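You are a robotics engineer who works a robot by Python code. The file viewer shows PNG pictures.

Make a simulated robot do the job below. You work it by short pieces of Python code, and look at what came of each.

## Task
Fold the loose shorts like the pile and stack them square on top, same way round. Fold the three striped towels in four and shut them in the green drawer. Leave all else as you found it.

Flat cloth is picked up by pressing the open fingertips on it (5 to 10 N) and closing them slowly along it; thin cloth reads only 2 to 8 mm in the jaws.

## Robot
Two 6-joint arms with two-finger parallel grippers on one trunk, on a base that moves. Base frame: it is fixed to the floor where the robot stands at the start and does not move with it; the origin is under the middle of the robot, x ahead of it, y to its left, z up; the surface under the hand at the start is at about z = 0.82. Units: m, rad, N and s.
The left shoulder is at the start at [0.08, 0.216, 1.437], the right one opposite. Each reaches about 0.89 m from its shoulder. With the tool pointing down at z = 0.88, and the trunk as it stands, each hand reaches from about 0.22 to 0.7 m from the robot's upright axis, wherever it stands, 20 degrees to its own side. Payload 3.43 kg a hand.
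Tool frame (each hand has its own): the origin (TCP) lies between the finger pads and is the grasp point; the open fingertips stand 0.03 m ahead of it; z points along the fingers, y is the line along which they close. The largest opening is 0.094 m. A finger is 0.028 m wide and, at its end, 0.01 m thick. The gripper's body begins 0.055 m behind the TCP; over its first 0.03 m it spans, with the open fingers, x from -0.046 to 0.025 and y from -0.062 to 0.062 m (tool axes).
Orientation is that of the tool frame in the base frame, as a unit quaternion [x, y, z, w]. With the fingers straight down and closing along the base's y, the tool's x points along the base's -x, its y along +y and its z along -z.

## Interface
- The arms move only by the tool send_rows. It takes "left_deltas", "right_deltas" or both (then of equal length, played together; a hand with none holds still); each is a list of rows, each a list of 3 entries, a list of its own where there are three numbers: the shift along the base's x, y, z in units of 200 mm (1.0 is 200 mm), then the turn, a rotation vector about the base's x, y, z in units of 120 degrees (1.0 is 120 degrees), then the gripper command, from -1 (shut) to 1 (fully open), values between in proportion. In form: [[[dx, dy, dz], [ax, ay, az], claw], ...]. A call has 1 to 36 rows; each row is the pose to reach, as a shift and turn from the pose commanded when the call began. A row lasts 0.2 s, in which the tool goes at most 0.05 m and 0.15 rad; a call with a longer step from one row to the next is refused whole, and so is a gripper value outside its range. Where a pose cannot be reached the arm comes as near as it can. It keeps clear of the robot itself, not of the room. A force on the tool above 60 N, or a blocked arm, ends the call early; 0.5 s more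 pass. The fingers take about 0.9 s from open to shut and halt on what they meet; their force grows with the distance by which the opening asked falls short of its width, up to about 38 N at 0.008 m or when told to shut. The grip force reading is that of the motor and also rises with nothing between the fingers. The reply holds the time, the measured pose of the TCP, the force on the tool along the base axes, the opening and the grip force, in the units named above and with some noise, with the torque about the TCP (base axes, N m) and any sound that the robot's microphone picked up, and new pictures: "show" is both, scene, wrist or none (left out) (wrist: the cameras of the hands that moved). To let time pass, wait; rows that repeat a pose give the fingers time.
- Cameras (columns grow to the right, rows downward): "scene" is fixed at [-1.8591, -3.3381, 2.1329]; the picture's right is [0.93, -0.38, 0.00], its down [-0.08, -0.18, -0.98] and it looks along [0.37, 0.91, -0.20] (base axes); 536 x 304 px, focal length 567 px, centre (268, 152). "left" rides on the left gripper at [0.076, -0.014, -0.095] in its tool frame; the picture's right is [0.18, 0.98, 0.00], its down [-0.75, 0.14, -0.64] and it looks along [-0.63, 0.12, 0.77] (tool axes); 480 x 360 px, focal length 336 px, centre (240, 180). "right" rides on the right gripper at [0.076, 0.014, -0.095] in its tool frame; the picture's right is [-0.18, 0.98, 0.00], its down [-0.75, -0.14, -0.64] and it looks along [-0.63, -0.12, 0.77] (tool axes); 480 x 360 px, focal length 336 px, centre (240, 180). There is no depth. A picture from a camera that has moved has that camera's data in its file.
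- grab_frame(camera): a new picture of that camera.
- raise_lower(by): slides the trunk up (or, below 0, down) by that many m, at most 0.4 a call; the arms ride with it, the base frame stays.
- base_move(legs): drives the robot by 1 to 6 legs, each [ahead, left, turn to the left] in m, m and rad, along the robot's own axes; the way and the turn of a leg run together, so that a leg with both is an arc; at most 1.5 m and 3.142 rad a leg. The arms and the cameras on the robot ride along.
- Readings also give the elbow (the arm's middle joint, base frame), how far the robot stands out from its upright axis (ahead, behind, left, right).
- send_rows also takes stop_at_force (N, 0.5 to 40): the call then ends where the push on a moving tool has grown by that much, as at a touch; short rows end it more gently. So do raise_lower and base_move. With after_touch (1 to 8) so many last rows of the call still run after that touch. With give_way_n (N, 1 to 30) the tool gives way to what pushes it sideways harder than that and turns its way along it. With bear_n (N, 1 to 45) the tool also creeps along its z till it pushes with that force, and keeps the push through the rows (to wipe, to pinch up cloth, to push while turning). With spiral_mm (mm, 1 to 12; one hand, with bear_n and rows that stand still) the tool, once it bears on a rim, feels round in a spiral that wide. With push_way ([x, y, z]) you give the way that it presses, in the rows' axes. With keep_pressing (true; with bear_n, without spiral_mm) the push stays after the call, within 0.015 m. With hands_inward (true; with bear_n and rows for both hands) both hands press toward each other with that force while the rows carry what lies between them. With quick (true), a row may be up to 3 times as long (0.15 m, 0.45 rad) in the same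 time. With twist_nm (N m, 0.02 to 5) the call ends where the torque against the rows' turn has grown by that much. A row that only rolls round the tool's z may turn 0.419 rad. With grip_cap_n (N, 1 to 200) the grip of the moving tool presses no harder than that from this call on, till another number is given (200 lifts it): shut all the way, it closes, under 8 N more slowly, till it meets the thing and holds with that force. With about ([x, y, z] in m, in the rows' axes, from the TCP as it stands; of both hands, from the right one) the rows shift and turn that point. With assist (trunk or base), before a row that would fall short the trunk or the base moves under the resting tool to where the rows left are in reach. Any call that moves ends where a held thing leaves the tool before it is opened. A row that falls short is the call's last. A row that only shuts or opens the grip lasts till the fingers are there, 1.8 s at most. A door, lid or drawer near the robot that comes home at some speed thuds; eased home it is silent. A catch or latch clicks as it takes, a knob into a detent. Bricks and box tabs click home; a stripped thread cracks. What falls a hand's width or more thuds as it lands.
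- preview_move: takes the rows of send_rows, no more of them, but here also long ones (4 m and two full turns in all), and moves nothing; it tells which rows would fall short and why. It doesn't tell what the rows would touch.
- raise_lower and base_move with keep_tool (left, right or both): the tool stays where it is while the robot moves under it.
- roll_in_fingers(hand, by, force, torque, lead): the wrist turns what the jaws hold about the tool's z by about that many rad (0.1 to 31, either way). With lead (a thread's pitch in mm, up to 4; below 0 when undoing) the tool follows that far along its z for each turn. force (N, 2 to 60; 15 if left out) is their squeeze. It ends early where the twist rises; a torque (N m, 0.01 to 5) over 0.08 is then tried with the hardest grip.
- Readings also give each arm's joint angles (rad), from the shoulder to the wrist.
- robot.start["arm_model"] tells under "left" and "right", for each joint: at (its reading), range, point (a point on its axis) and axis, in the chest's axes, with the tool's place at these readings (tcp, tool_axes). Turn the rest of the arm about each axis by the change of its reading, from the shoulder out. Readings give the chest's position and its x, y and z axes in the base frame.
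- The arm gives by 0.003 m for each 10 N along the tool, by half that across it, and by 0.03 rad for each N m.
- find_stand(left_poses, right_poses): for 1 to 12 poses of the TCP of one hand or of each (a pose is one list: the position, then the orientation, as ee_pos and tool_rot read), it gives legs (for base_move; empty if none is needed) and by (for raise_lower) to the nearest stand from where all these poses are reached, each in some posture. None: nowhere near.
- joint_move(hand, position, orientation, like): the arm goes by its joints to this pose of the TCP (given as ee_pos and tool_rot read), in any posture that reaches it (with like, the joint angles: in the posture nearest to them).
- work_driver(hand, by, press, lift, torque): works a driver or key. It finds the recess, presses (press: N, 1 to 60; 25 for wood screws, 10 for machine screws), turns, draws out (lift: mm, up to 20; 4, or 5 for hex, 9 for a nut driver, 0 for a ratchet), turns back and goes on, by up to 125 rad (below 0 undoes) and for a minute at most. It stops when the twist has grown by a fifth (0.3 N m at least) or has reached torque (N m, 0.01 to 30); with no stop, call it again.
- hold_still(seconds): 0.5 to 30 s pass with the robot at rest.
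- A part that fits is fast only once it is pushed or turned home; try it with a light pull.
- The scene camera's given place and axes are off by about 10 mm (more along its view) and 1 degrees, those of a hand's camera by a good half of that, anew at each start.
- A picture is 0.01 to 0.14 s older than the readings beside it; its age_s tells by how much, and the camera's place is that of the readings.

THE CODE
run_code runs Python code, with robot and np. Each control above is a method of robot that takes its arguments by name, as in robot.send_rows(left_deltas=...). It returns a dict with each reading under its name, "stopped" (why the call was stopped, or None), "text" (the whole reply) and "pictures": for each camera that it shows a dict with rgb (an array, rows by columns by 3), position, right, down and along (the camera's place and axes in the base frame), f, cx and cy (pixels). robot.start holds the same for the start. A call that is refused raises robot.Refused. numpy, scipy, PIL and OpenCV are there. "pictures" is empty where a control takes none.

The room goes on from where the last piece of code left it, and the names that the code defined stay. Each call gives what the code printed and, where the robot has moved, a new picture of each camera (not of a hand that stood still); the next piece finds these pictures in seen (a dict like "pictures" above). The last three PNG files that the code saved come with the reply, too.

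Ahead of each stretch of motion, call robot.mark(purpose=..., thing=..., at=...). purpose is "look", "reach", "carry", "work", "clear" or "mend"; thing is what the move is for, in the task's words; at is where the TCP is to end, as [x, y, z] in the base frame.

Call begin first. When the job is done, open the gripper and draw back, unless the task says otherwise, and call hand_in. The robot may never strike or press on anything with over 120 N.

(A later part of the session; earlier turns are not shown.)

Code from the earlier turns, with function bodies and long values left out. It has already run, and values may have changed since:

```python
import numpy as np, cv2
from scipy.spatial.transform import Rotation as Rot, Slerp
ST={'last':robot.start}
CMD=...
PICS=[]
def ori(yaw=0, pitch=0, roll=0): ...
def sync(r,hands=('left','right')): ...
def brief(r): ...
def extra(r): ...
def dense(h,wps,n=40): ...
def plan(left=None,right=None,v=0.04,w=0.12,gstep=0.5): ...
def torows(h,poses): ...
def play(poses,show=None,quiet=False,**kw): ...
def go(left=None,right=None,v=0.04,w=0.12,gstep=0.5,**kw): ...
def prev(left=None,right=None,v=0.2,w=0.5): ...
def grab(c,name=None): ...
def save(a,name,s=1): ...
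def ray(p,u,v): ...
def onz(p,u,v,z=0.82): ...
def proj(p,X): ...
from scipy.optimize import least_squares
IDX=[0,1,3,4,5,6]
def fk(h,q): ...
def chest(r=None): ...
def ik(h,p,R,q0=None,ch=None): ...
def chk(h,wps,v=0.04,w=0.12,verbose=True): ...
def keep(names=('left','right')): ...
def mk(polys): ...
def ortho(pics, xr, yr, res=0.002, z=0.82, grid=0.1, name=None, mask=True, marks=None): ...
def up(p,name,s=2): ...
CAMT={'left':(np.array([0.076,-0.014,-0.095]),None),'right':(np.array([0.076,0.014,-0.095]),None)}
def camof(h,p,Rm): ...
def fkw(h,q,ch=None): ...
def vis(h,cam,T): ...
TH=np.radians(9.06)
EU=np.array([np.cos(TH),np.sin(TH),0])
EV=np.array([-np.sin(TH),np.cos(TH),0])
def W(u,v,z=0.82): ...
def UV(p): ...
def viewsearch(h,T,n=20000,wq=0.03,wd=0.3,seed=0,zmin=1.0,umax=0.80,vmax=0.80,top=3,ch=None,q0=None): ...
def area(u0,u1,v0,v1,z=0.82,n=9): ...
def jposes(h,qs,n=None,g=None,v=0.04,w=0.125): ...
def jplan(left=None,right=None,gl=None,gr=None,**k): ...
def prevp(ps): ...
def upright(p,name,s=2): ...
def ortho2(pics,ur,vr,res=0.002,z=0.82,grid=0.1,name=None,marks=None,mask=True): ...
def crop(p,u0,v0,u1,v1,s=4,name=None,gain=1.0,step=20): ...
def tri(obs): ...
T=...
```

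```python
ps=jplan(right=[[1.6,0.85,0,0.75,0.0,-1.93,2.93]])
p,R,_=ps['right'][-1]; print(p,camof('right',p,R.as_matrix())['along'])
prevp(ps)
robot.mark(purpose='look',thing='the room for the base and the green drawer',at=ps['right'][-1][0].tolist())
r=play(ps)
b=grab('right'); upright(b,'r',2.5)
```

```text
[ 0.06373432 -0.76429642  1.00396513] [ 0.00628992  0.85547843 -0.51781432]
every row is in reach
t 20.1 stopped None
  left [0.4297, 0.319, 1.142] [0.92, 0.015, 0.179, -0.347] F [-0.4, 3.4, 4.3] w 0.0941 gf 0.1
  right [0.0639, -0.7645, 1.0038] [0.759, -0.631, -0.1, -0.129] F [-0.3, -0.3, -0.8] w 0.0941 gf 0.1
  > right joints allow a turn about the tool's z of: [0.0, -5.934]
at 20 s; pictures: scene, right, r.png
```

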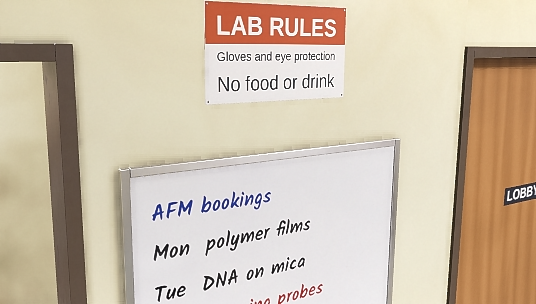

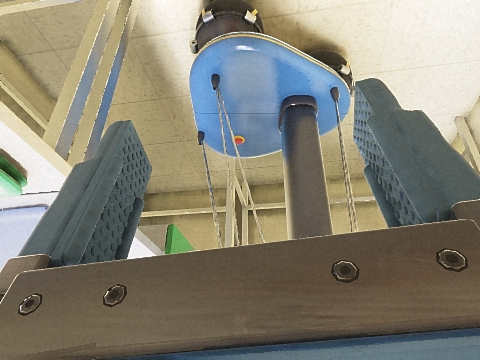

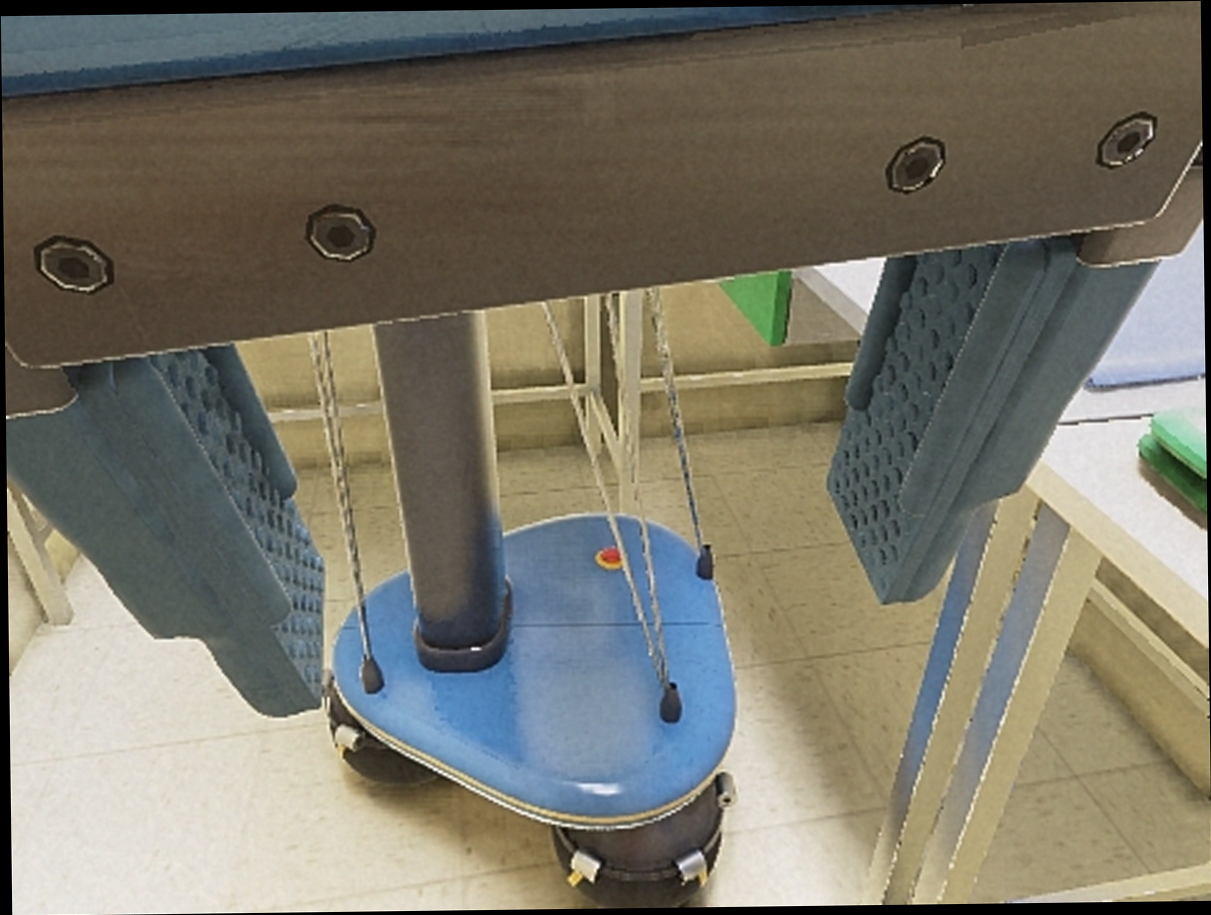

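```python
def onu(p,u,v,U):
    d=ray(p,u,v); o=np.array(p['position']); X=o+d*(U-o@EU)/(d@EU); return np.round(np.r_[UV(X),X[2]],3)
def onv(p,u,v,V):
    d=ray(p,u,v); o=np.array(p['position']); X=o+d*(V-o@EV)/(d@EV); return np.round(np.r_[UV(X),X[2]],3)
crop(14,110,150,290,270,6,'a',1.2); crop(13,180,110,300,260,6,'b',1.2)
b=PICS[14]
for uv in [(170,224),(165,253),(193,250)]: print(onu(b,*uv,0.25),onu(b,*uv,0.24))
for uv in [(215,82),(200,138),(335,93),(190,85),(240,35)]: print(np.round(onz(b,*uv,0.3),3),np.round(onz(b,*uv,0.25),3))
for uv in [(217,245),(235,245),(262,240)]: 
    d=ray(b,*uv); o=b['position']; print([np.round(o+d*(y-o[1])/d[1],3) for y in(-0.15,0.15)])
```

```text
[ 0.25  -0.072  0.705] [ 0.24  -0.097  0.716]
[ 0.25  -0.08   0.789] [ 0.24  -0.105  0.797]
[0.25  0.15  0.701] [0.24  0.119 0.712]
[ 0.148 -0.16   0.3  ] [ 0.154 -0.114  0.25 ]
[0.221 0.11  0.3  ] [0.232 0.173 0.25 ]
[-0.22  -0.119  0.3  ] [-0.239 -0.07   0.25 ]
[ 0.225 -0.148  0.3  ] [ 0.235 -0.101  0.25 ]
[ 0.073 -0.319  0.3  ] [ 0.073 -0.284  0.25 ]
[array([ 0.119, -0.15 ,  0.806]), array([0.143, 0.15 , 0.697])]
[array([ 0.079, -0.15 ,  0.806]), array([0.086, 0.15 , 0.696])]
[array([ 0.018, -0.15 ,  0.793]), array([-0.001,  0.15 ,  0.679])]
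at 20 s; pictures: a.png, b.png
```

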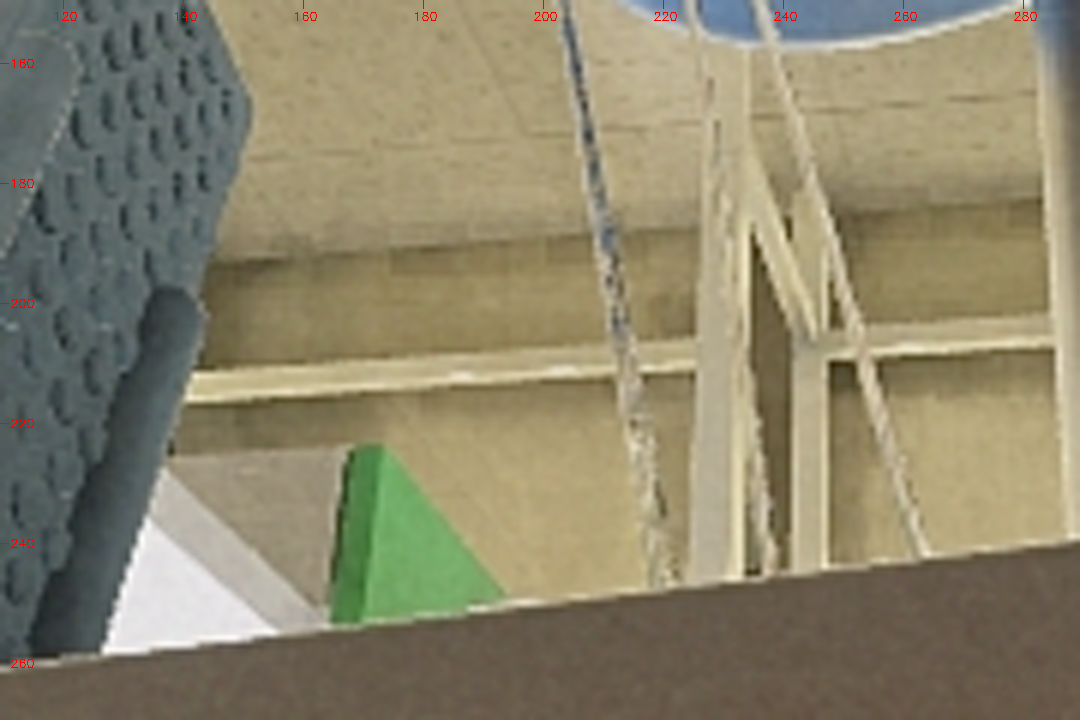

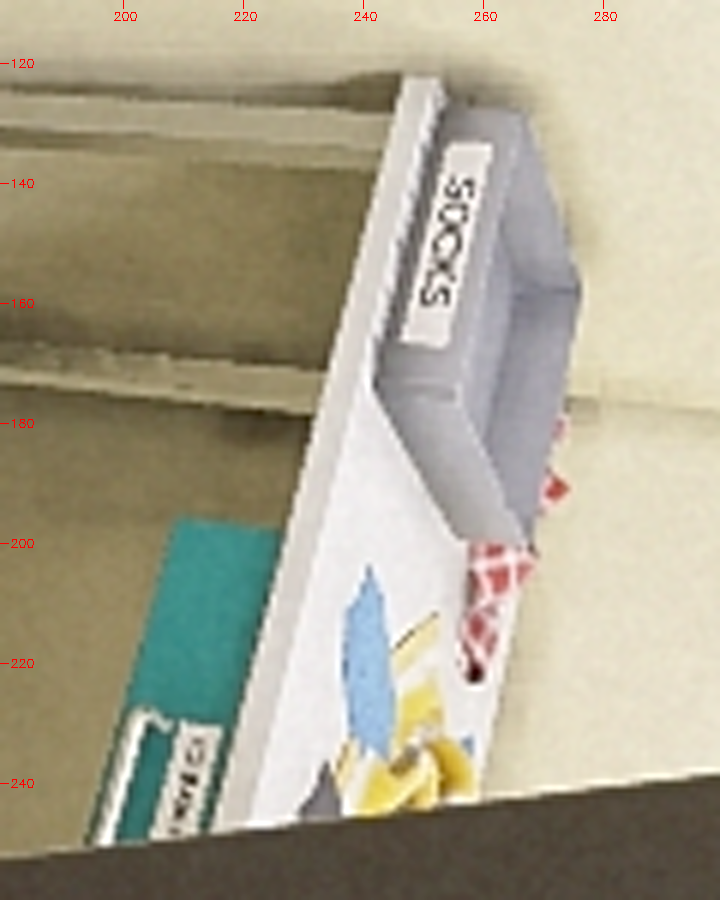

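```python
A=[crop(8,90,70,160,190,6,gain=1.6,step=10),crop(8,330,110,400,230,6,gain=1.6,step=10)]
save(np.hstack(A),'a')
A=[crop(11,95,105,165,225,6,gain=1.4,step=10),crop(11,340,65,410,185,6,gain=1.4,step=10)]
save(np.hstack(A),'b')
for h in('left','right'):
    cam=camof(h,np.zeros(3),np.eye(3))
    print(h,CAMT[h][0].round(4),[ (x,y,np.round(proj(cam,[x,y,0.03])[0],1).tolist()) for y in(-0.047,0.047) for x in(0.014,-0.014)])
```

```text
left [ 0.076  -0.0153 -0.0947] [(0.014, -0.047, [130.3, 83.4]), (-0.014, -0.047, [131.7, 142.5]), (0.014, 0.047, [357.0, 122.1]), (-0.014, 0.047, [333.2, 172.8])]
right [ 0.076   0.0137 -0.0954] [(0.014, -0.047, [125.7, 120.7]), (-0.014, -0.047, [149.1, 171.5]), (0.014, 0.047, [352.1, 81.8]), (-0.014, 0.047, [350.4, 140.9])]
at 20 s; pictures: a.png, b.png
```

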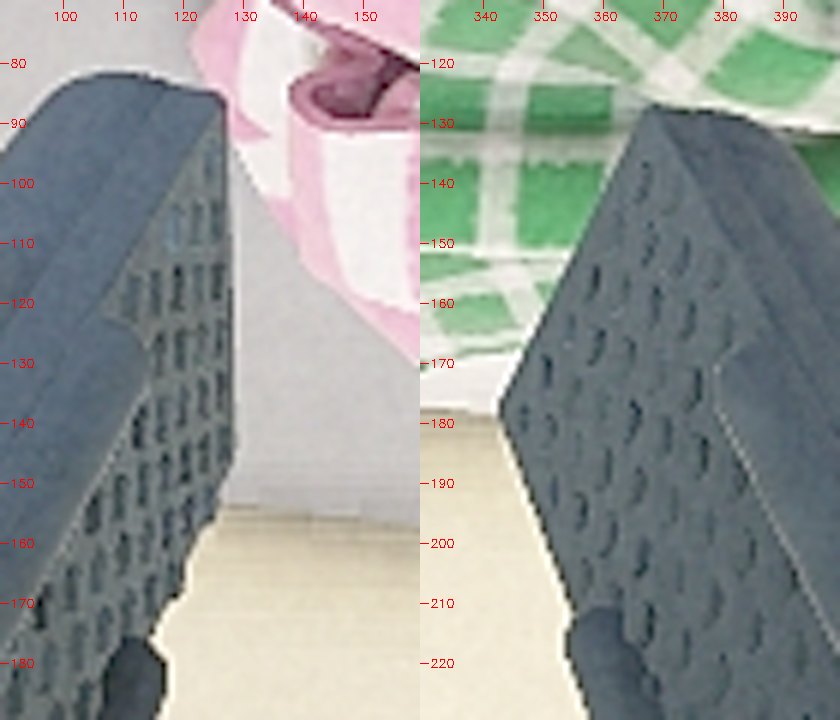

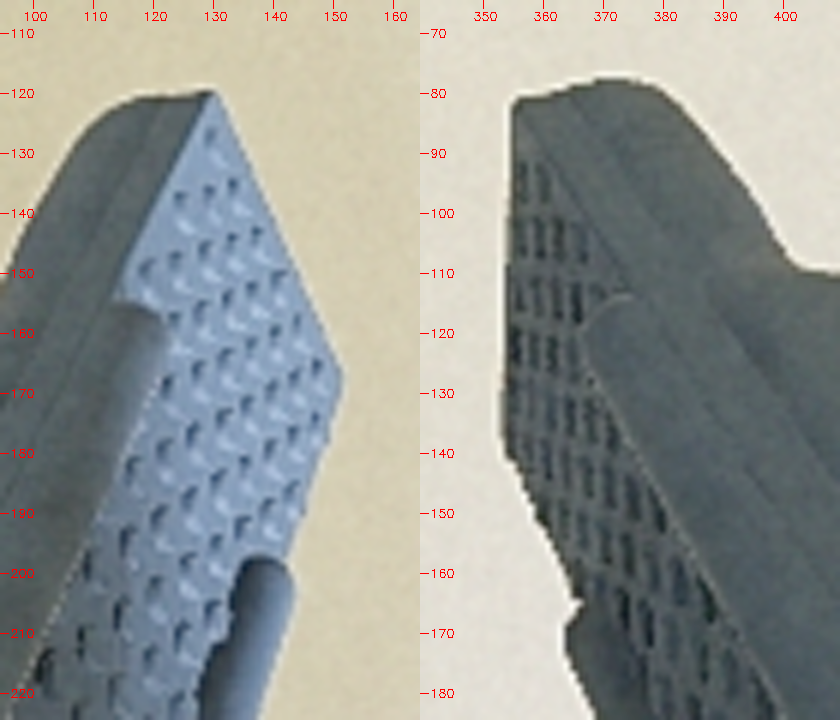

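```python
FING={'left':[(127,85),(128.5,146),(367,126.5),(342,178)],'right':[(130,119),(152,168),(354.7,81),(353,140)]}
OBS=[[(0,268,214),(10,253.5,109),(12,295.5,94.5)],[(0,479,216),(10,234.5,194.5),(12,185,74.5)],[(0,147,147),(10,335.5,58.5)],[(0,247,148),(10,310.5,121),(12,296,150.5)],
[(3,275.5,134),(7,333,98)],[(3,372,72),(7,236,85.5)],[(3,236.5,171),(7,418,87)],[(7,179,34),(2,24,82)]]
CAL={'left':np.zeros(6),'right':np.zeros(6)}
def corr(p,c):
    raw=p.get('raw') or {k:np.array(p[k],float) for k in('position','right','down','along')}
    B=np.array([raw['right'],raw['down'],raw['along']]).T; B2=B@Rot.from_rotvec(c[3:]).as_matrix()
    q=dict(p); q.update(raw=raw,position=raw['position']+B@c[:3],right=B2[:,0],down=B2[:,1],along=B2[:,2]); return q
NOM={'left':{'position':[0.076,-0.0148,-0.095]},'right':{'position':[0.076,0.014,-0.095]}}
def bundle(OBS,planes=None):
    import io,contextlib
    with contextlib.redirect_stdout(io.StringIO()): X0=np.array([tri(o) for o in OBS])
    def f(x):
        C={'left':x[:6],'right':x[6:12]}; a,zt,hy=x[12:15]; X=x[15:].reshape(-1,3); res=[]
        for h in C:
            cam=corr(camof(h,np.zeros(3),np.eye(3)),C[h])
            P=np.array([[sx*a,sy*hy,zt] for sy in(-1,1) for sx in(1,-1)])
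            res+=list((proj(cam,P)[0]-np.array(FING[h])).ravel()/1.0)
            res+=list(C[h][:3]/0.004)+list(C[h][3:]/0.008)
        res+=[(a-0.014)/0.001,(zt-0.03)/0.001,(hy-0.047)/0.0007]
        for o,Xi in zip(OBS,X):
            for i,u,v in o: res+=list((proj(corr(PICS[i],C[PICS[i]['cam']]),Xi)[0]-[u,v])/1.0)
        for i,z,s in (planes or []): res.append((X[i,2]-z)/s)
        return np.array(res)
    s=least_squares(f,np.r_[np.zeros(12),0.014,0.03,0.047,X0.ravel()],x_scale=0.01)
    print('rms',np.sqrt(np.mean(s.fun**2)).round(2),'L',s.x[:6].round(4),'R',s.x[6:12].round(4),s.x[12:15].round(4))
    for X in s.x[15:].reshape(-1,3): print(np.round(np.r_[UV(X),X[2]],4))
    CAL['left']=s.x[:6];CAL['right']=s.x[6:12]
    for i in range(len(PICS)): PICS[i]=corr(PICS[i],CAL[PICS[i]['cam']])
    return s
s=bundle(OBS)
def grab(c,name=None):
    r=robot.grab_frame(camera=c); p=dict(r['pictures'][c]); p['cam']=c; p=corr(p,CAL[c]); p['i']=len(PICS); p['w']=ST['last'][c+'_width']; PICS.append(p)
    if name: save(p['rgb'],name)
    return p
ortho2([0,1,2,3,7,9,10,12],(0.2,0.95),(-0.5,0.65),res=0.001,z=0.824,grid=0.05,name='o1');
```

```text
rms 0.58 L [-0.0009 -0.0027  0.0069 -0.0017 -0.0031 -0.0004] R [-0.0019  0.0018 -0.002   0.0042  0.004  -0.0035] [0.0138 0.0299 0.0473]
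[0.5146 0.3818 0.8461]
[0.5119 0.5724 0.847 ]
[0.4479 0.283  0.8415]
[0.4455 0.3616 0.845 ]
[ 0.8132 -0.31    0.8246]
[ 0.7424 -0.1152  0.8233]
[ 0.9204 -0.4563  0.8247]
[0.802  0.0752 0.8376]
at 20 s; pictures: o1.png
```

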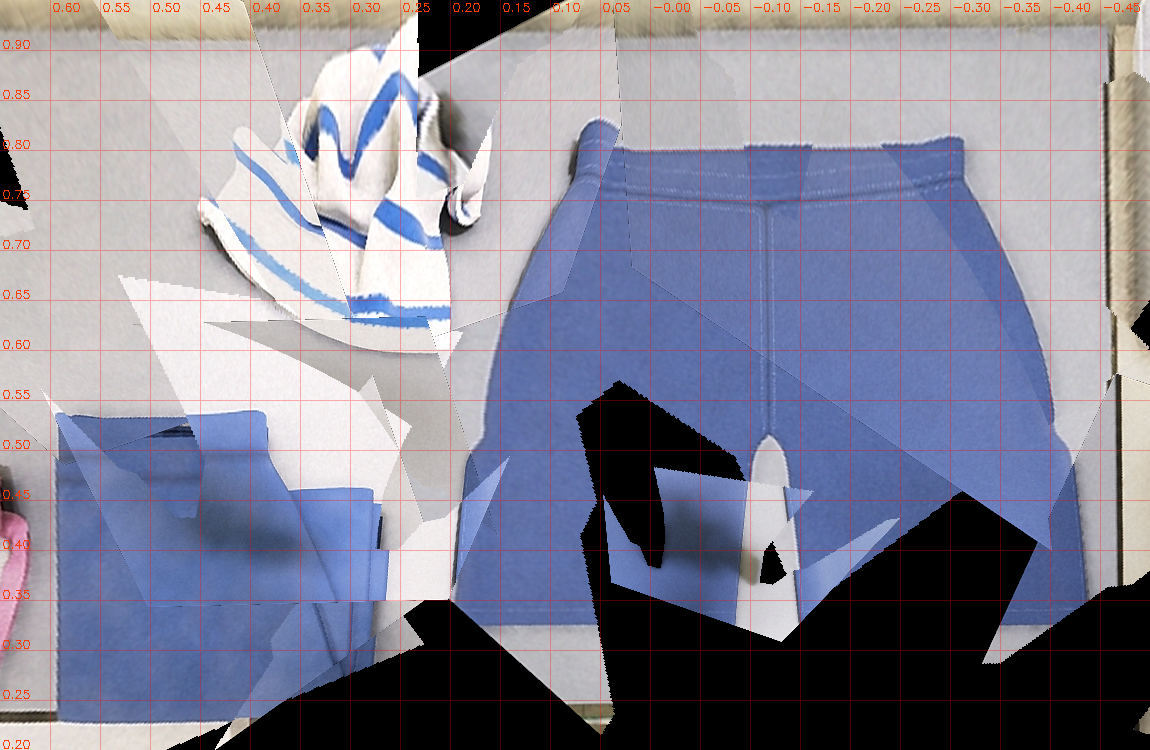

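```python
THD=np.degrees(TH)
def oT(yaw=0,pitch=0,roll=0): return ori(THD+yaw,pitch,roll)
def tip(u,v,z,R):  # TCP for fingertip centre at table coords
    return W(u,v,z)-0.03*R.apply([0,0,1])
def chat(u,v,hd,dz=0):
    return W(u,v,1.4368+dz),Rot.from_euler('z',THD+hd,degrees=True).as_matrix()
def spheres(h,q,ch):
    p,Rm,pts=fkw(h,q,ch); S=[]
    sh,el,fo,wr=pts[1],pts[2],pts[3],pts[4]
    for a,b,r_,n in((sh,el,0.055,7),(el,fo,0.05,3),(fo,wr,0.048,6),(wr,p-0.09*Rm[:,2],0.05,4)):
        for t in np.linspace(0,1,n): S.append(np.r_[a+(b-a)*t,r_])
    for loc,r_ in(([0.076,0,-0.10],0.03),([-0.01,0.035,-0.07],0.035),([-0.01,-0.035,-0.07],0.035),([0,0,-0.02],0.025),([0,0,0.015],0.018)):
        S.append(np.r_[p+Rm@np.array(loc),r_])
    return np.array(S)
def gap(ql,qr,ch):
    A=spheres('left',ql,ch);B=spheres('right',qr,ch)
    return (np.linalg.norm(A[:,None,:3]-B[None,:,:3],axis=-1)-A[:,None,3]-B[None,:,3]).min()
Q0={'left':[0.1,0.3,0,1.5,0,-1.7,0],'right':[0.1,0.3,0,1.5,0,-1.7,0]}
def both(Lp,Rp,ch,lab=''):
    out={}
    s=lab
    for h,P in(('left',Lp),('right',Rp)):
        if P is None: continue
        q,e,m=ik(h,P[0],P[1],Q0[h],ch); out[h]=q; s+=' | %s e%.3f m%.2f %s'%(h[0],e,m,np.round(q[IDX],2))
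    if len(out)==2: s+=' gap %.3f'%gap(out['left'],out['right'],ch)
    print(s); return out
def P_(u,v,z,yaw=0,pitch=0,roll=0):
    R=oT(yaw,pitch,roll); return (tip(u,v,z,R),R)
ZT=0.822
for dz in(-0.06,-0.1):
    c0=chat(0,0,-THD,dz); c1=chat(0.01,-0.29,-THD,dz)
    both(P_(0.778,0.055,ZT,0,-18),P_(0.35,0.175,ZT,0,0),c0,'pinch')
    both(P_(0.778,0.055,ZT+0.05,0,-18),P_(0.35,0.175,ZT+0.05,0,0),c0,'hover')
    both(P_(0.778,0.055,ZT+0.05,0,-18),P_(0.35,0.175,ZT+0.05,0,-15),c0,'hover')
    both(P_(0.778,0.03,ZT+0.08,0,-18),P_(0.35,0.03,ZT+0.17,0,-20),c0,'lift')
    both(P_(0.778,-0.29,ZT+0.01,0,-20,30),P_(0.35,-0.41,ZT+0.01,0,-10,30),c1,'lay')
print(oT(0,0,30).apply([0,0,1]))
```

```text
pinch | l e0.009 m0.18 [-0.08  0.97  0.22 -0.09 -0.87  0.29] | r e0.000 m0.34 [-1.08  0.43  1.24  0.   -1.67  0.92] gap 0.065
hover | l e0.000 m0.56 [-0.08  0.86  0.59 -0.08 -1.15  0.26] | r e0.000 m0.19 [-1.08  0.44  1.38  0.   -1.82  0.92] gap -0.011
hover | l e0.000 m0.56 [-0.08  0.86  0.59 -0.08 -1.15  0.26] | r e0.000 m0.30 [-1.18  0.33  1.52 -0.22 -1.71  0.98] gap 0.023
lift | l e0.000 m0.64 [-0.12  0.87  0.68 -0.09 -1.24  0.3 ] | r e0.013 m0.00 [-1.01  0.1   2.19 -0.29 -2.01  0.68] gap 0.025
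lay | l e0.060 m0.18 [-0.33  0.97  0.22 -0.65 -1.13  0.82] | r e0.000 m0.42 [-0.11 -0.27  2.    0.53 -1.58 -0.04] gap 0.196
pinch | l e0.000 m0.49 [-0.08  0.88  0.52 -0.08 -1.1   0.27] | r e0.000 m0.22 [-1.08  0.43  1.36  0.   -1.79  0.92] gap 0.003
hover | l e0.000 m0.70 [-0.08  0.82  0.79 -0.08 -1.31  0.25] | r e0.000 m0.07 [-1.08  0.46  1.48  0.   -1.94  0.92] gap -0.047
hover | l e0.000 m0.70 [-0.08  0.82  0.79 -0.08 -1.31  0.25] | r e0.000 m0.19 [-1.18  0.36  1.61 -0.23 -1.82  0.95] gap -0.017
lift | l e0.000 m0.62 [-0.12  0.85  0.83 -0.09 -1.38  0.28] | r e0.039 m0.00 [-1.    0.11  2.25 -0.31 -2.01  0.66] gap 0.020
lay | l e0.045 m0.18 [-0.33  1.02  0.22 -0.65 -1.2   0.79] | r e0.000 m0.31 [-0.11 -0.25  2.11  0.54 -1.69  0.02] gap 0.185
[-0.07873434  0.49376199 -0.8660254 ]
at 20 s; pictures: none, as the robot has not moved
```

```python
dz=-0.07
c0=chat(0,0,-THD,dz); c1=chat(0.01,-0.35,-THD,dz)
o1=both(P_(0.58,0.40,ZT+0.16,-30,-18),P_(0.35,0.177,ZT+0.06,0,0),c0,'wait')
both(P_(0.778,0.055,ZT+0.05,0,-20),P_(0.36,0.02,ZT+0.10,0,-20),c0,'hover2')
both(P_(0.778,0.055,ZT,0,-20),P_(0.36,0.02,ZT+0.10,0,-20),c0,'pinch2')
both(P_(0.778,0.045,ZT+0.06,0,-20),P_(0.355,0.03,ZT+0.15,0,-25),c0,'lift')
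both(P_(0.778,0.045,ZT+0.06,0,-20),P_(0.355,0.03,ZT+0.18,0,-35),c0,'lift')
for rl in(0,15,25):
    both(P_(0.778,-0.29,ZT+0.01,0,-20,rl),P_(0.35,-0.41,ZT+0.01,0,-10,rl),c1,'lay')
```

```text
wait | l e0.000 m0.00 [ 0.69  0.44  1.74  0.3  -2.   -0.9 ] | r e0.000 m0.13 [-1.08  0.45  1.43  0.   -1.88  0.92] gap 0.036
hover2 | l e0.000 m0.69 [-0.09  0.8   0.73 -0.09 -1.19  0.26] | r e0.000 m0.14 [-0.97  0.04  2.09 -0.26 -1.87  0.7 ] gap 0.039
pinch2 | l e0.000 m0.18 [-0.09  0.98  0.22 -0.11 -0.86  0.3 ] | r e0.000 m0.14 [-0.97  0.04  2.09 -0.26 -1.87  0.7 ] gap 0.064
lift | l e0.000 m0.71 [-0.1   0.81  0.75 -0.09 -1.22  0.28] | r e0.000 m0.05 [-1.04  0.08  2.19 -0.36 -1.96  0.69] gap 0.028
lift | l e0.000 m0.71 [-0.1   0.81  0.75 -0.09 -1.22  0.28] | r e0.000 m0.11 [-1.13  0.04  2.28 -0.52 -1.89  0.69] gap 0.028
lay | l e0.000 m0.59 [-0.08  0.79  0.62 -0.09 -1.08  0.27] | r e0.000 m0.28 [-0.74 -0.13  2.01 -0.1  -1.73  0.55] gap 0.121
lay | l e0.006 m0.18 [-0.18  0.98  0.22 -0.43 -0.99  0.58] | r e0.000 m0.42 [-0.55 -0.21  2.06  0.18 -1.59  0.39] gap 0.176
lay | l e0.025 m0.18 [-0.23  0.97  0.22 -0.6  -1.08  0.71] | r e0.000 m0.49 [-0.41 -0.24  2.04  0.38 -1.52  0.25] gap 0.183
at 20 s; pictures: none, as the robot has not moved
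```

```python
def G(w): return w/0.094*2-1
def rl(by,**kw):
    r=robot.raise_lower(by=by,**kw); ST['last']=r; sync(r); brief(r); extra(r); return r
def bm(legs,**kw):
    r=robot.base_move(legs=legs,**kw); ST['last']=r; sync(r); brief(r); extra(r); print('base',r['robot x, y, heading'],'chest',r['chest position']); return r
def qof(h,P,q0=None):
    q,e,m=ik(h,P[0],P[1],Q0[h] if q0 is None else q0)
    if e>0.002: print('IK err',h,round(e,4))
    return q
def fin(ps,h,P,k=4):
    # blend the model's small error out so the last row is the exact pose
    n=len(ps[h]); p1,R1,_=ps[h][-1]; dp=P[0]-p1; dr=(P[1]*R1.inv()).as_rotvec()
    for i in range(n):
        t=(i+1)/n; p,R,g=ps[h][i]; ps[h][i]=(p+dp*t,Rot.from_rotvec(dr*t)*R,g)
    return ps
def show_path(ps,k=3):
    for h in ps: print(h,len(ps[h]),[np.round(np.r_[UV(p[0]+0.03*p[1].apply([0,0,1])),(p[0]+0.03*p[1].apply([0,0,1]))[2]],2).tolist() for p in ps[h][::k]])
robot.mark(purpose='reach',thing='the loose shorts (hem corner)',at=P_(0.35,0.177,ZT+0.06)[0].tolist())
r=rl(-0.085)
PL=P_(0.60,0.44,ZT+0.15,-25,-22); PR=P_(0.35,0.177,ZT+0.06,0,0)
ps=jplan(left=[qof('left',PL)],right=[[0.9,0.45,0,1.65,0,-1.9,2.3],[0.0,0.05,0,2.05,0,-1.9,1.6],qof('right',PR)],gl=G(0.06),gr=G(0.042))
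fin(ps,'left',PL);fin(ps,'right',PR); show_path(ps); prevp(ps)
```

```text
t 21.7 stopped None
  left [0.4295, 0.3191, 1.0578] [0.92, 0.015, 0.179, -0.347] F [-0.6, 5.1, 2.1] w 0.0941 gf 0.1
  right [0.0631, -0.7643, 0.9194] [0.759, -0.631, -0.1, -0.129] F [-0.6, -0.7, 0.3] w 0.0941 gf 0.0
left 39 [[0.49, 0.27, 1.03], [0.51, 0.27, 1.02], [0.52, 0.28, 1.01], [0.53, 0.29, 1.0], [0.55, 0.3, 0.99], [0.56, 0.31, 0.98], [0.57, 0.32, 0.97], [0.58, 0.34, 0.97], [0.58, 0.35, 0.96], [0.59, 0.37, 0.96], [0.59, 0.39, 0.96], [0.6, 0.41, 0.96], [0.6, 0.43, 0.97]]
right 39 [[-0.02, -0.76, 0.89], [0.07, -0.77, 0.9], [0.17, -0.76, 0.91], [0.26, -0.72, 0.93], [0.34, -0.65, 0.93], [0.4, -0.56, 0.92], [0.43, -0.46, 0.9], [0.44, -0.37, 0.9], [0.44, -0.28, 0.89], [0.47, -0.18, 0.88], [0.47, -0.08, 0.88], [0.45, 0.02, 0.88], [0.4, 0.12, 0.88]]
left hand would fall short: row 35, 36 (row 35: joint 6 at its end (1 is at the shoulder); short by 0.003 m and 2.653 rad; another posture of the arm reaches the last pose; with assist the robot looks for a place from which the rows are in reach)
right hand would fall short: row 25, 35, 36 (row 25: joint 5 at its end (1 is at the shoulder); short by 0.028 m and 5.393 rad; no clear posture reaches the last pose from here; it does with the base 0.0 m ahead and 0.1 to the left and the trunk moved by 0.15; with assist the robot looks for a place from which the rows are in reach)
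at 22 s; pictures: scene, right, left
```

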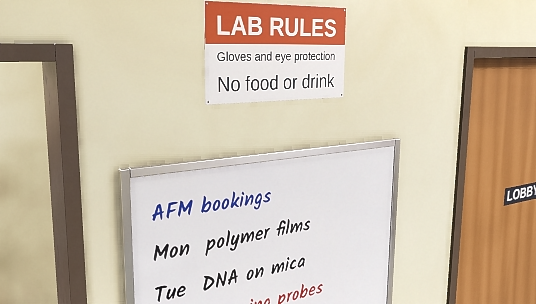

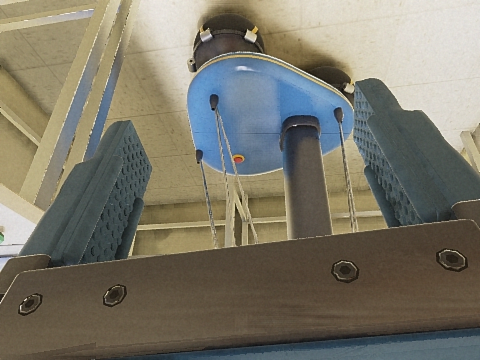

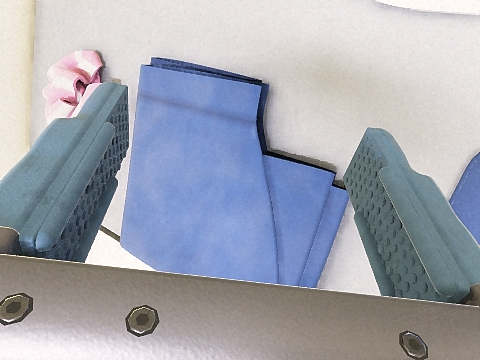

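```python
def torows(h,poses):
    rows=[]; last=np.zeros(3)
    for p,R,g in poses:
        rv=(R*CMD[h]['R'].inv()).as_rotvec(); n=np.linalg.norm(rv)
        if n>1e-6:
            alt=rv-2*np.pi*rv/n
            if np.linalg.norm(alt-last)<np.linalg.norm(rv-last): rv=alt
        last=rv
        rows.append([((p-CMD[h]['p'])/0.2).tolist(),(rv/np.radians(120)).tolist(),float(np.clip(g,-1,1))])
    return rows
PICS.append(corr(dict(seen['left'],cam='left'),CAL['left'])); PICS.append(corr(dict(seen['right'],cam='right'),CAL['right']))
ps=jplan(left=[qof('left',PL)],right=[[0.9,0.48,0,1.68,0,-1.9,2.3],[0.0,0.05,0,2.15,0,-1.92,1.6],qof('right',PR)],gl=G(0.094),gr=G(0.042),v=0.045,w=0.138)
fin(ps,'left',PL);fin(ps,'right',PR); show_path(ps); prevp(ps)
```

```text
left 35 [[0.49, 0.27, 1.03], [0.51, 0.27, 1.02], [0.52, 0.28, 1.01], [0.54, 0.29, 0.99], [0.55, 0.3, 0.98], [0.56, 0.32, 0.98], [0.57, 0.33, 0.97], [0.58, 0.35, 0.96], [0.59, 0.37, 0.96], [0.6, 0.39, 0.96], [0.6, 0.41, 0.96], [0.6, 0.43, 0.97]]
right 35 [[-0.02, -0.77, 0.89], [0.09, -0.78, 0.91], [0.2, -0.76, 0.93], [0.3, -0.71, 0.96], [0.38, -0.62, 0.95], [0.43, -0.51, 0.94], [0.45, -0.4, 0.93], [0.44, -0.29, 0.92], [0.47, -0.19, 0.91], [0.47, -0.08, 0.9], [0.44, 0.04, 0.89], [0.38, 0.15, 0.88]]
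right hand would fall short: row 35 (row 35: the arm would meet the robot's body; short by 0.044 m and 0.175 rad; no clear posture reaches the last pose from here; it does with the base 0.0 m ahead and 0.1 to the left and the trunk moved by 0.15; with assist the robot looks for a place from which the rows are in reach)
at 22 s; pictures: scene
```

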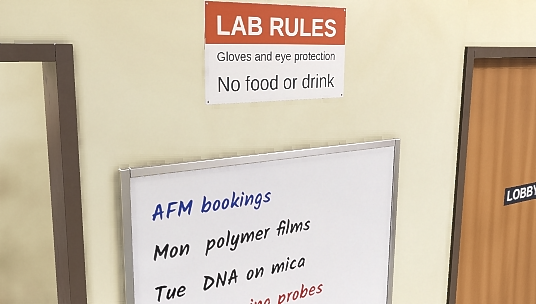

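```python
ps2={'left':jposes('left',[qof('left',PL)],33,g=1.0),'right':ps['right'][:33]}; fin(ps2,'left',PL)
r=play(ps2)
a=grab('left'); b=grab('right')
prevp(plan(right=[(PR[0],PR[1],G(0.042))]))
ortho2([a],(0.5,0.95),(-0.1,0.6),res=0.001,z=0.824,grid=0.05,name='a');
print(r['right_joint angles'],r['left_joint angles'],r['chest position'],r['right_elbow'],r['left_elbow'])
```

```text
t 28.8 stopped None
  left [0.5128, 0.5324, 0.9984] [0.137, 0.972, -0.026, 0.189] F [-1.1, 2.5, 2.6] w 0.0941 gf 0.0
  right [0.3801, 0.1732, 0.9134] [0.058, 0.998, 0.019, 0.014] F [-0.5, -1.9, -0.5] w 0.0447 gf 0.1
  > left joints allow a turn about the tool's z of: [2.094, -3.84]
  > right joints allow a turn about the tool's z of: [1.92, -4.014]
right hand would fall short: row 2, 3 (row 2: the arm would meet the robot's body; short by 0.015 m and 0.052 rad; no clear posture reaches the last pose from here; it does with the base -0.071 m ahead and 0.071 to the left; it does with the tool turned by [0.157, 0.209, 0.0] rad about the base axes; with assist the robot looks for a place from which the rows are in reach)
[-0.915, 0.394, 0.0, 1.567, -0.003, -1.913, 1.03] [0.756, 0.494, 0.0, 1.641, 0.347, -1.909, -0.881] [0.0004, -0.0, 1.3519] [0.186, -0.078, 1.032] [0.229, 0.356, 1.051]
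at 29 s; pictures: scene, right, left, a.png
```

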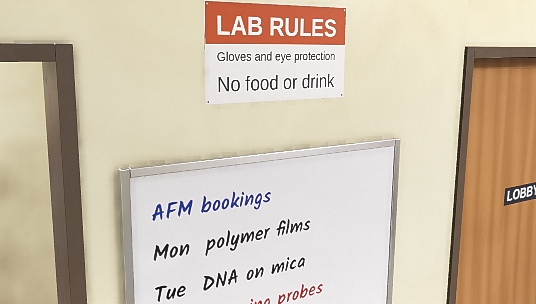

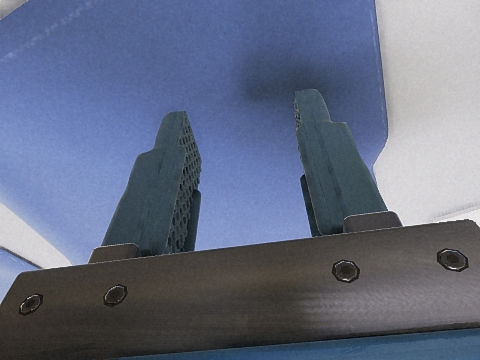

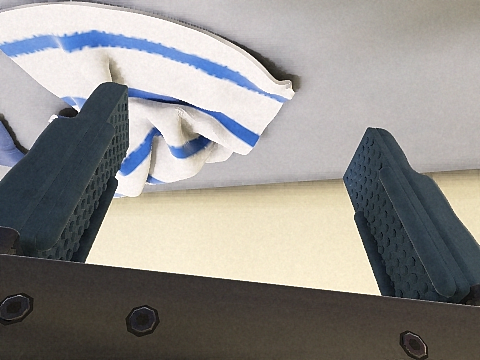

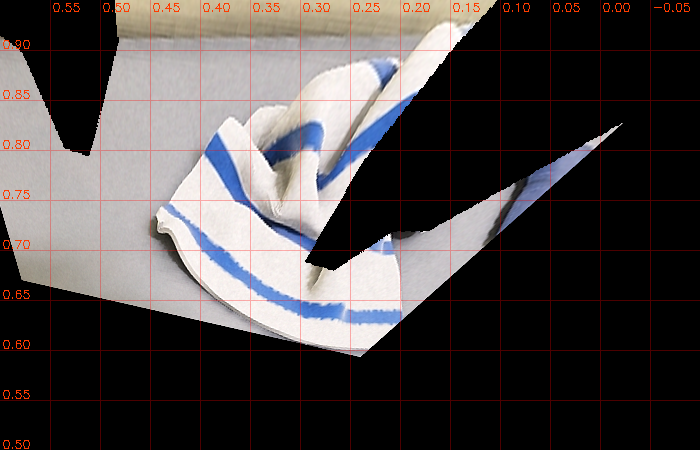

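```python
def pv(left=None,right=None,v=0.04,w=0.12):
    prevp(plan(left,right,v,w))
print('A left arm away'); PL2=P_(0.50,0.62,ZT+0.15,0,-22)
pv(left=[PL2,PL2],right=[(None,),PR])
print('B low'); pv(right=[P_(0.35,0.177,ZT,0,0)])
print('C low pitched'); pv(right=[P_(0.35,0.177,ZT,0,8)])
print('D'); pv(right=[P_(0.37,0.174,ZT,0,0)])
print('E'); pv(right=[P_(0.36,0.02,ZT+0.10,0,-20)])
print('F'); pv(right=[P_(0.36,0.02,ZT+0.10,0,-20)]*2,left=[(None,),P_(0.778,0.055,ZT+0.04,0,-20)])
ortho2([b],(0.3,0.6),(-0.1,0.3),res=0.0005,z=0.824,grid=0.05,name='a',mask=False);
```

```text
A left arm away
right hand would fall short: row 8, 9 (row 8: the arm would meet the robot's body; short by 0.015 m and 0.052 rad; no clear posture reaches the last pose from here; it does with the base -0.071 m ahead and 0.071 to the left; it does with the tool turned by [0.157, 0.209, 0.0] rad about the base axes; with assist the robot looks for a place from which the rows are in reach)
B low
right hand would fall short: row 2, 3 (row 2: the arm would meet the robot's body; short by 0.019 m and 0.052 rad; no clear posture reaches the last pose from here; it does with the base 0.0 m ahead and 0.1 to the left; it does with the tool turned by [0.157, 0.209, 0.0] rad about the base axes; with assist the robot looks for a place from which the rows are in reach)
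C low pitched
right hand would fall short: row 3 (row 3: the arm would meet the robot's body; short by 0.031 m and 0.105 rad; no clear posture reaches the last pose from here; it does with the base 0.0 m ahead and 0.1 to the left; it does with the tool turned by [0.157, 0.209, -0.017] rad about the base axes; with assist the robot looks for a place from which the rows are in reach)
D
right hand would fall short: row 2, 3 (row 2: the arm would meet the robot's body; short by 0.005 m and 0.017 rad; no clear posture reaches the last pose from here; it does with the base 0.0 m ahead and 0.1 to the left; it does with the tool turned by [-0.035, 0.262, 0.0] rad about the base axes; with assist the robot looks for a place from which the rows are in reach)
E
every row is in reach
F
every row is in reach
at 29 s; pictures: scene, a.png
```

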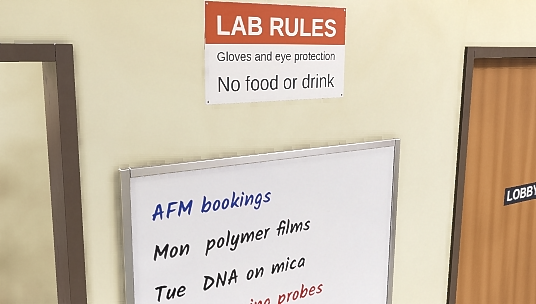

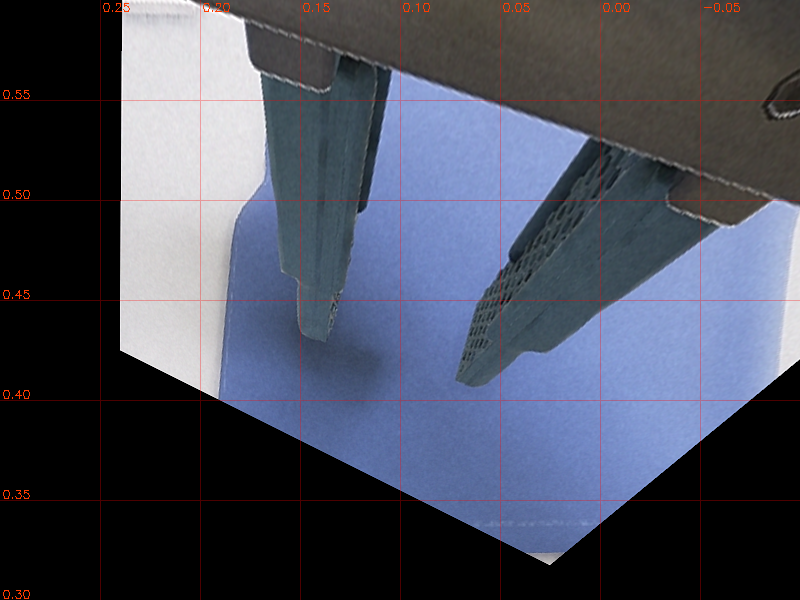

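```python
robot.mark(purpose='reach',thing='the loose shorts (hem corner)',at=P_(0.352,0.177,ZT+0.03)[0].tolist())
r=bm([[0.0,0.055,0.0]])
PR=P_(0.352,0.178,ZT+0.035,0,0)
pv(right=[(PR[0],PR[1],G(0.042))]); pv(right=[P_(0.352,0.178,ZT,0,0)])
```

```text
t 30.4 stopped None
  left [0.5127, 0.59, 0.9975] [0.136, 0.972, -0.027, 0.189] F [-1.3, 2.3, 1.4] w 0.0941 gf 0.0
  right [0.3805, 0.2301, 0.9133] [0.057, 0.998, 0.018, 0.015] F [-1.2, -0.3, 0.0] w 0.0447 gf 0.0
base [0.0018, 0.0576, -0.001] chest [0.0005, 0.058, 1.3519]
right hand would fall short: row 3 (row 3: the arm would meet the robot's body; short by 0.014 m and 0.052 rad; no clear posture reaches the last pose from here; it does with the base 0.0 m ahead and 0.1 to the left; it does with the tool turned by [0.157, 0.209, 0.0] rad about the base axes; with assist the robot looks for a place from which the rows are in reach)
right hand would fall short: row 3 (row 3: the arm would meet the robot's body; short by 0.018 m and 0.052 rad; no clear posture reaches the last pose from here; it does with the base 0.0 m ahead and 0.1 to the left; it does with the tool turned by [-0.035, 0.262, 0.0] rad about the base axes; with assist the robot looks for a place from which the rows are in reach)
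at 30 s; pictures: scene, right, left
```

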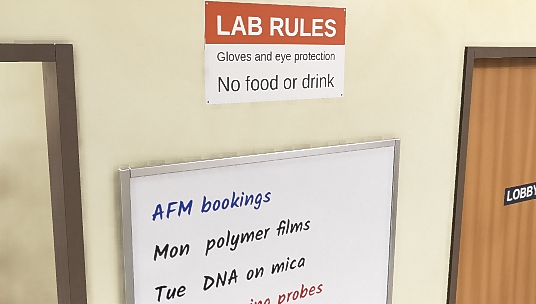

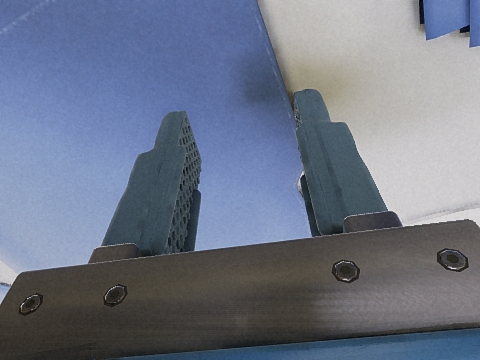

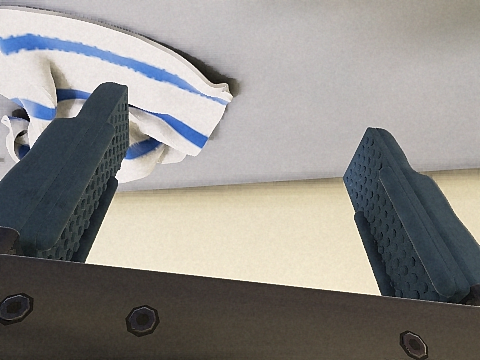

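```python
import re
def pvq(h,qs,n=30):
    ps={h:jposes(h,qs,n)}
    r=robot.preview_move(**{h+'_deltas':torows(h,ps[h])}); return r['text']
for q2 in(-0.3,-0.1,0.1,0.2,0.3,0.4,0.5,0.6,0.8):
    q4=1.7-q2; 
    qa=[-0.3,q2,0,q4,0,-1.7,0.3]; qb=[-1.6,q2,0,q4,0,-1.7,1.2]
    P=[fkw('right',np.array(qa)+(np.array(qb)-np.array(qa))*t) for t in np.linspace(0,1,33)]
    poses=jposes('right',[qa],3)+[(p,Rot.from_matrix(R_),0) for p,R_,_ in P]
    t=robot.preview_move(right_deltas=torows('right',poses))['text']
    m=re.search(r'\(row (\d+): ([^;]*)',t)
    print(q2, (round(-0.3-1.3*(int(m.group(1))-4)/32,2),m.group(2)) if m else t)
print(qof('right',P_(0.352,0.178,ZT,0,0)))
```

```text
-0.3 (-1.11, "the arm would meet the robot's body")
-0.1 (-1.07, "the arm would meet the robot's body")
0.1 (-1.03, "the arm would meet the robot's body")
0.2 (-1.03, "the arm would meet the robot's body")
0.3 (-1.03, "the arm would meet the robot's body")
0.4 (-1.03, "the arm would meet the robot's body")
0.5 (-1.03, "the arm would meet the robot's body")
0.6 (-1.03, "the arm would meet the robot's body")
0.8 (-0.99, "the arm would meet the robot's body")
[-1.01969081e+00  2.92843376e-01  0.00000000e+00  1.52427516e+00
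  9.20603270e-04 -1.81557813e+00  8.62014358e-01]
at 30 s; pictures: scene
```

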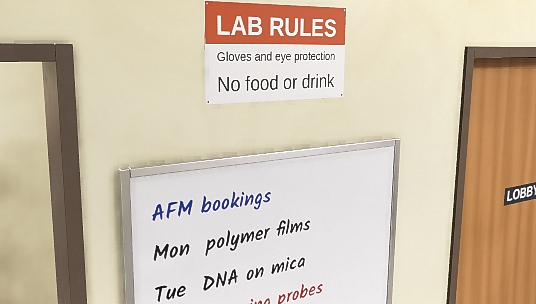

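```python
b=grab('right')
ortho2([b],(0.3,0.6),(-0.0,0.35),res=0.0005,z=0.824,grid=0.05,name='a',mask=False);
for pt,u in((5,0.36),(7,0.358),(9,0.355)):
    print(qof('right',P_(u,0.178,ZT,0,pt))[0]); pv(right=[P_(u,0.178,ZT+0.02,0,pt),P_(u,0.178,ZT,0,pt)])
```

```text
-0.9742750771997805
every row is in reach
-0.9649375132566939
every row is in reach
-0.9572957529588116
every row is in reach
at 30 s; pictures: scene, a.png
```

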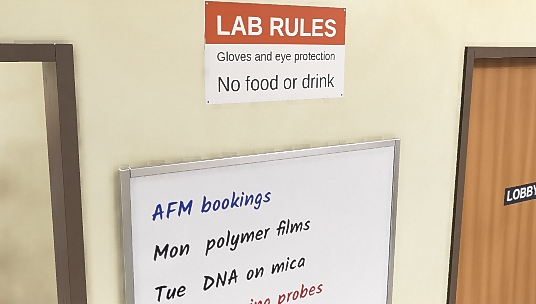

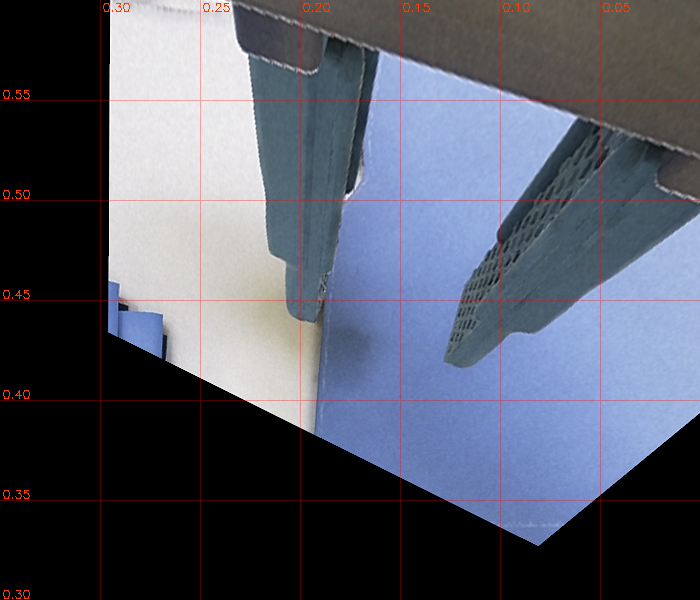

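```python
def tipof(r,h):
    p=np.array(r[h+'_ee_pos'])+0.03*Rot.from_quat(r[h+'_tool_rot']).apply([0,0,1]); return np.round(np.r_[UV(p),p[2]],4)
robot.mark(purpose='reach',thing='the loose shorts (hem corner)',at=P_(0.36,0.178,ZT,0,5)[0].tolist())
r=go(right=[P_(0.36,0.178,ZT+0.016,0,5)],v=0.025)
b=grab('right')
r=go(right=[P_(0.36,0.178,ZT-0.012,0,5)],v=0.003,stop_at_force=6)
print(tipof(r,'right'))
save(b['rgb'],'a',2); b=grab('right'); save(b['rgb'],'b',2)
```

```text
t 31.5 stopped None
  left [0.5129, 0.5876, 0.9985] [0.137, 0.972, -0.027, 0.189] F [0.0, 1.9, 3.0] w 0.0941 gf 0.0
  right [0.33, 0.2304, 0.8683] [-0.076, 0.996, -0.004, -0.043] F [-0.5, -1.5, 0.5] w 0.0447 gf 0.1
  > right joints allow a turn about the tool's z of: [2.094, -3.84]
t 33.6 stopped stopped in row 8 (right hand): the force on the tool changed by as much as was asked; the commanded pose now lies on the row's line, as far along as the tool got
  left [0.5127, 0.5873, 0.9987] [0.137, 0.972, -0.027, 0.189] F [-0.6, 2.4, 2.5] w 0.0941 gf 0.1
  right [0.3299, 0.2313, 0.8533] [-0.075, 0.996, -0.005, -0.042] F [-1.0, -2.2, 1.8] w 0.0447 gf 0.1
  > right joints allow a turn about the tool's z of: [2.094, -3.84]
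  > stopped in row 8 (right hand): the force on the tool changed by as much as was asked; the commanded pose now lies on the row's line, as far along as the tool got
[0.3597 0.1764 0.8234]
at 34 s; pictures: scene, right, a.png, b.png
```

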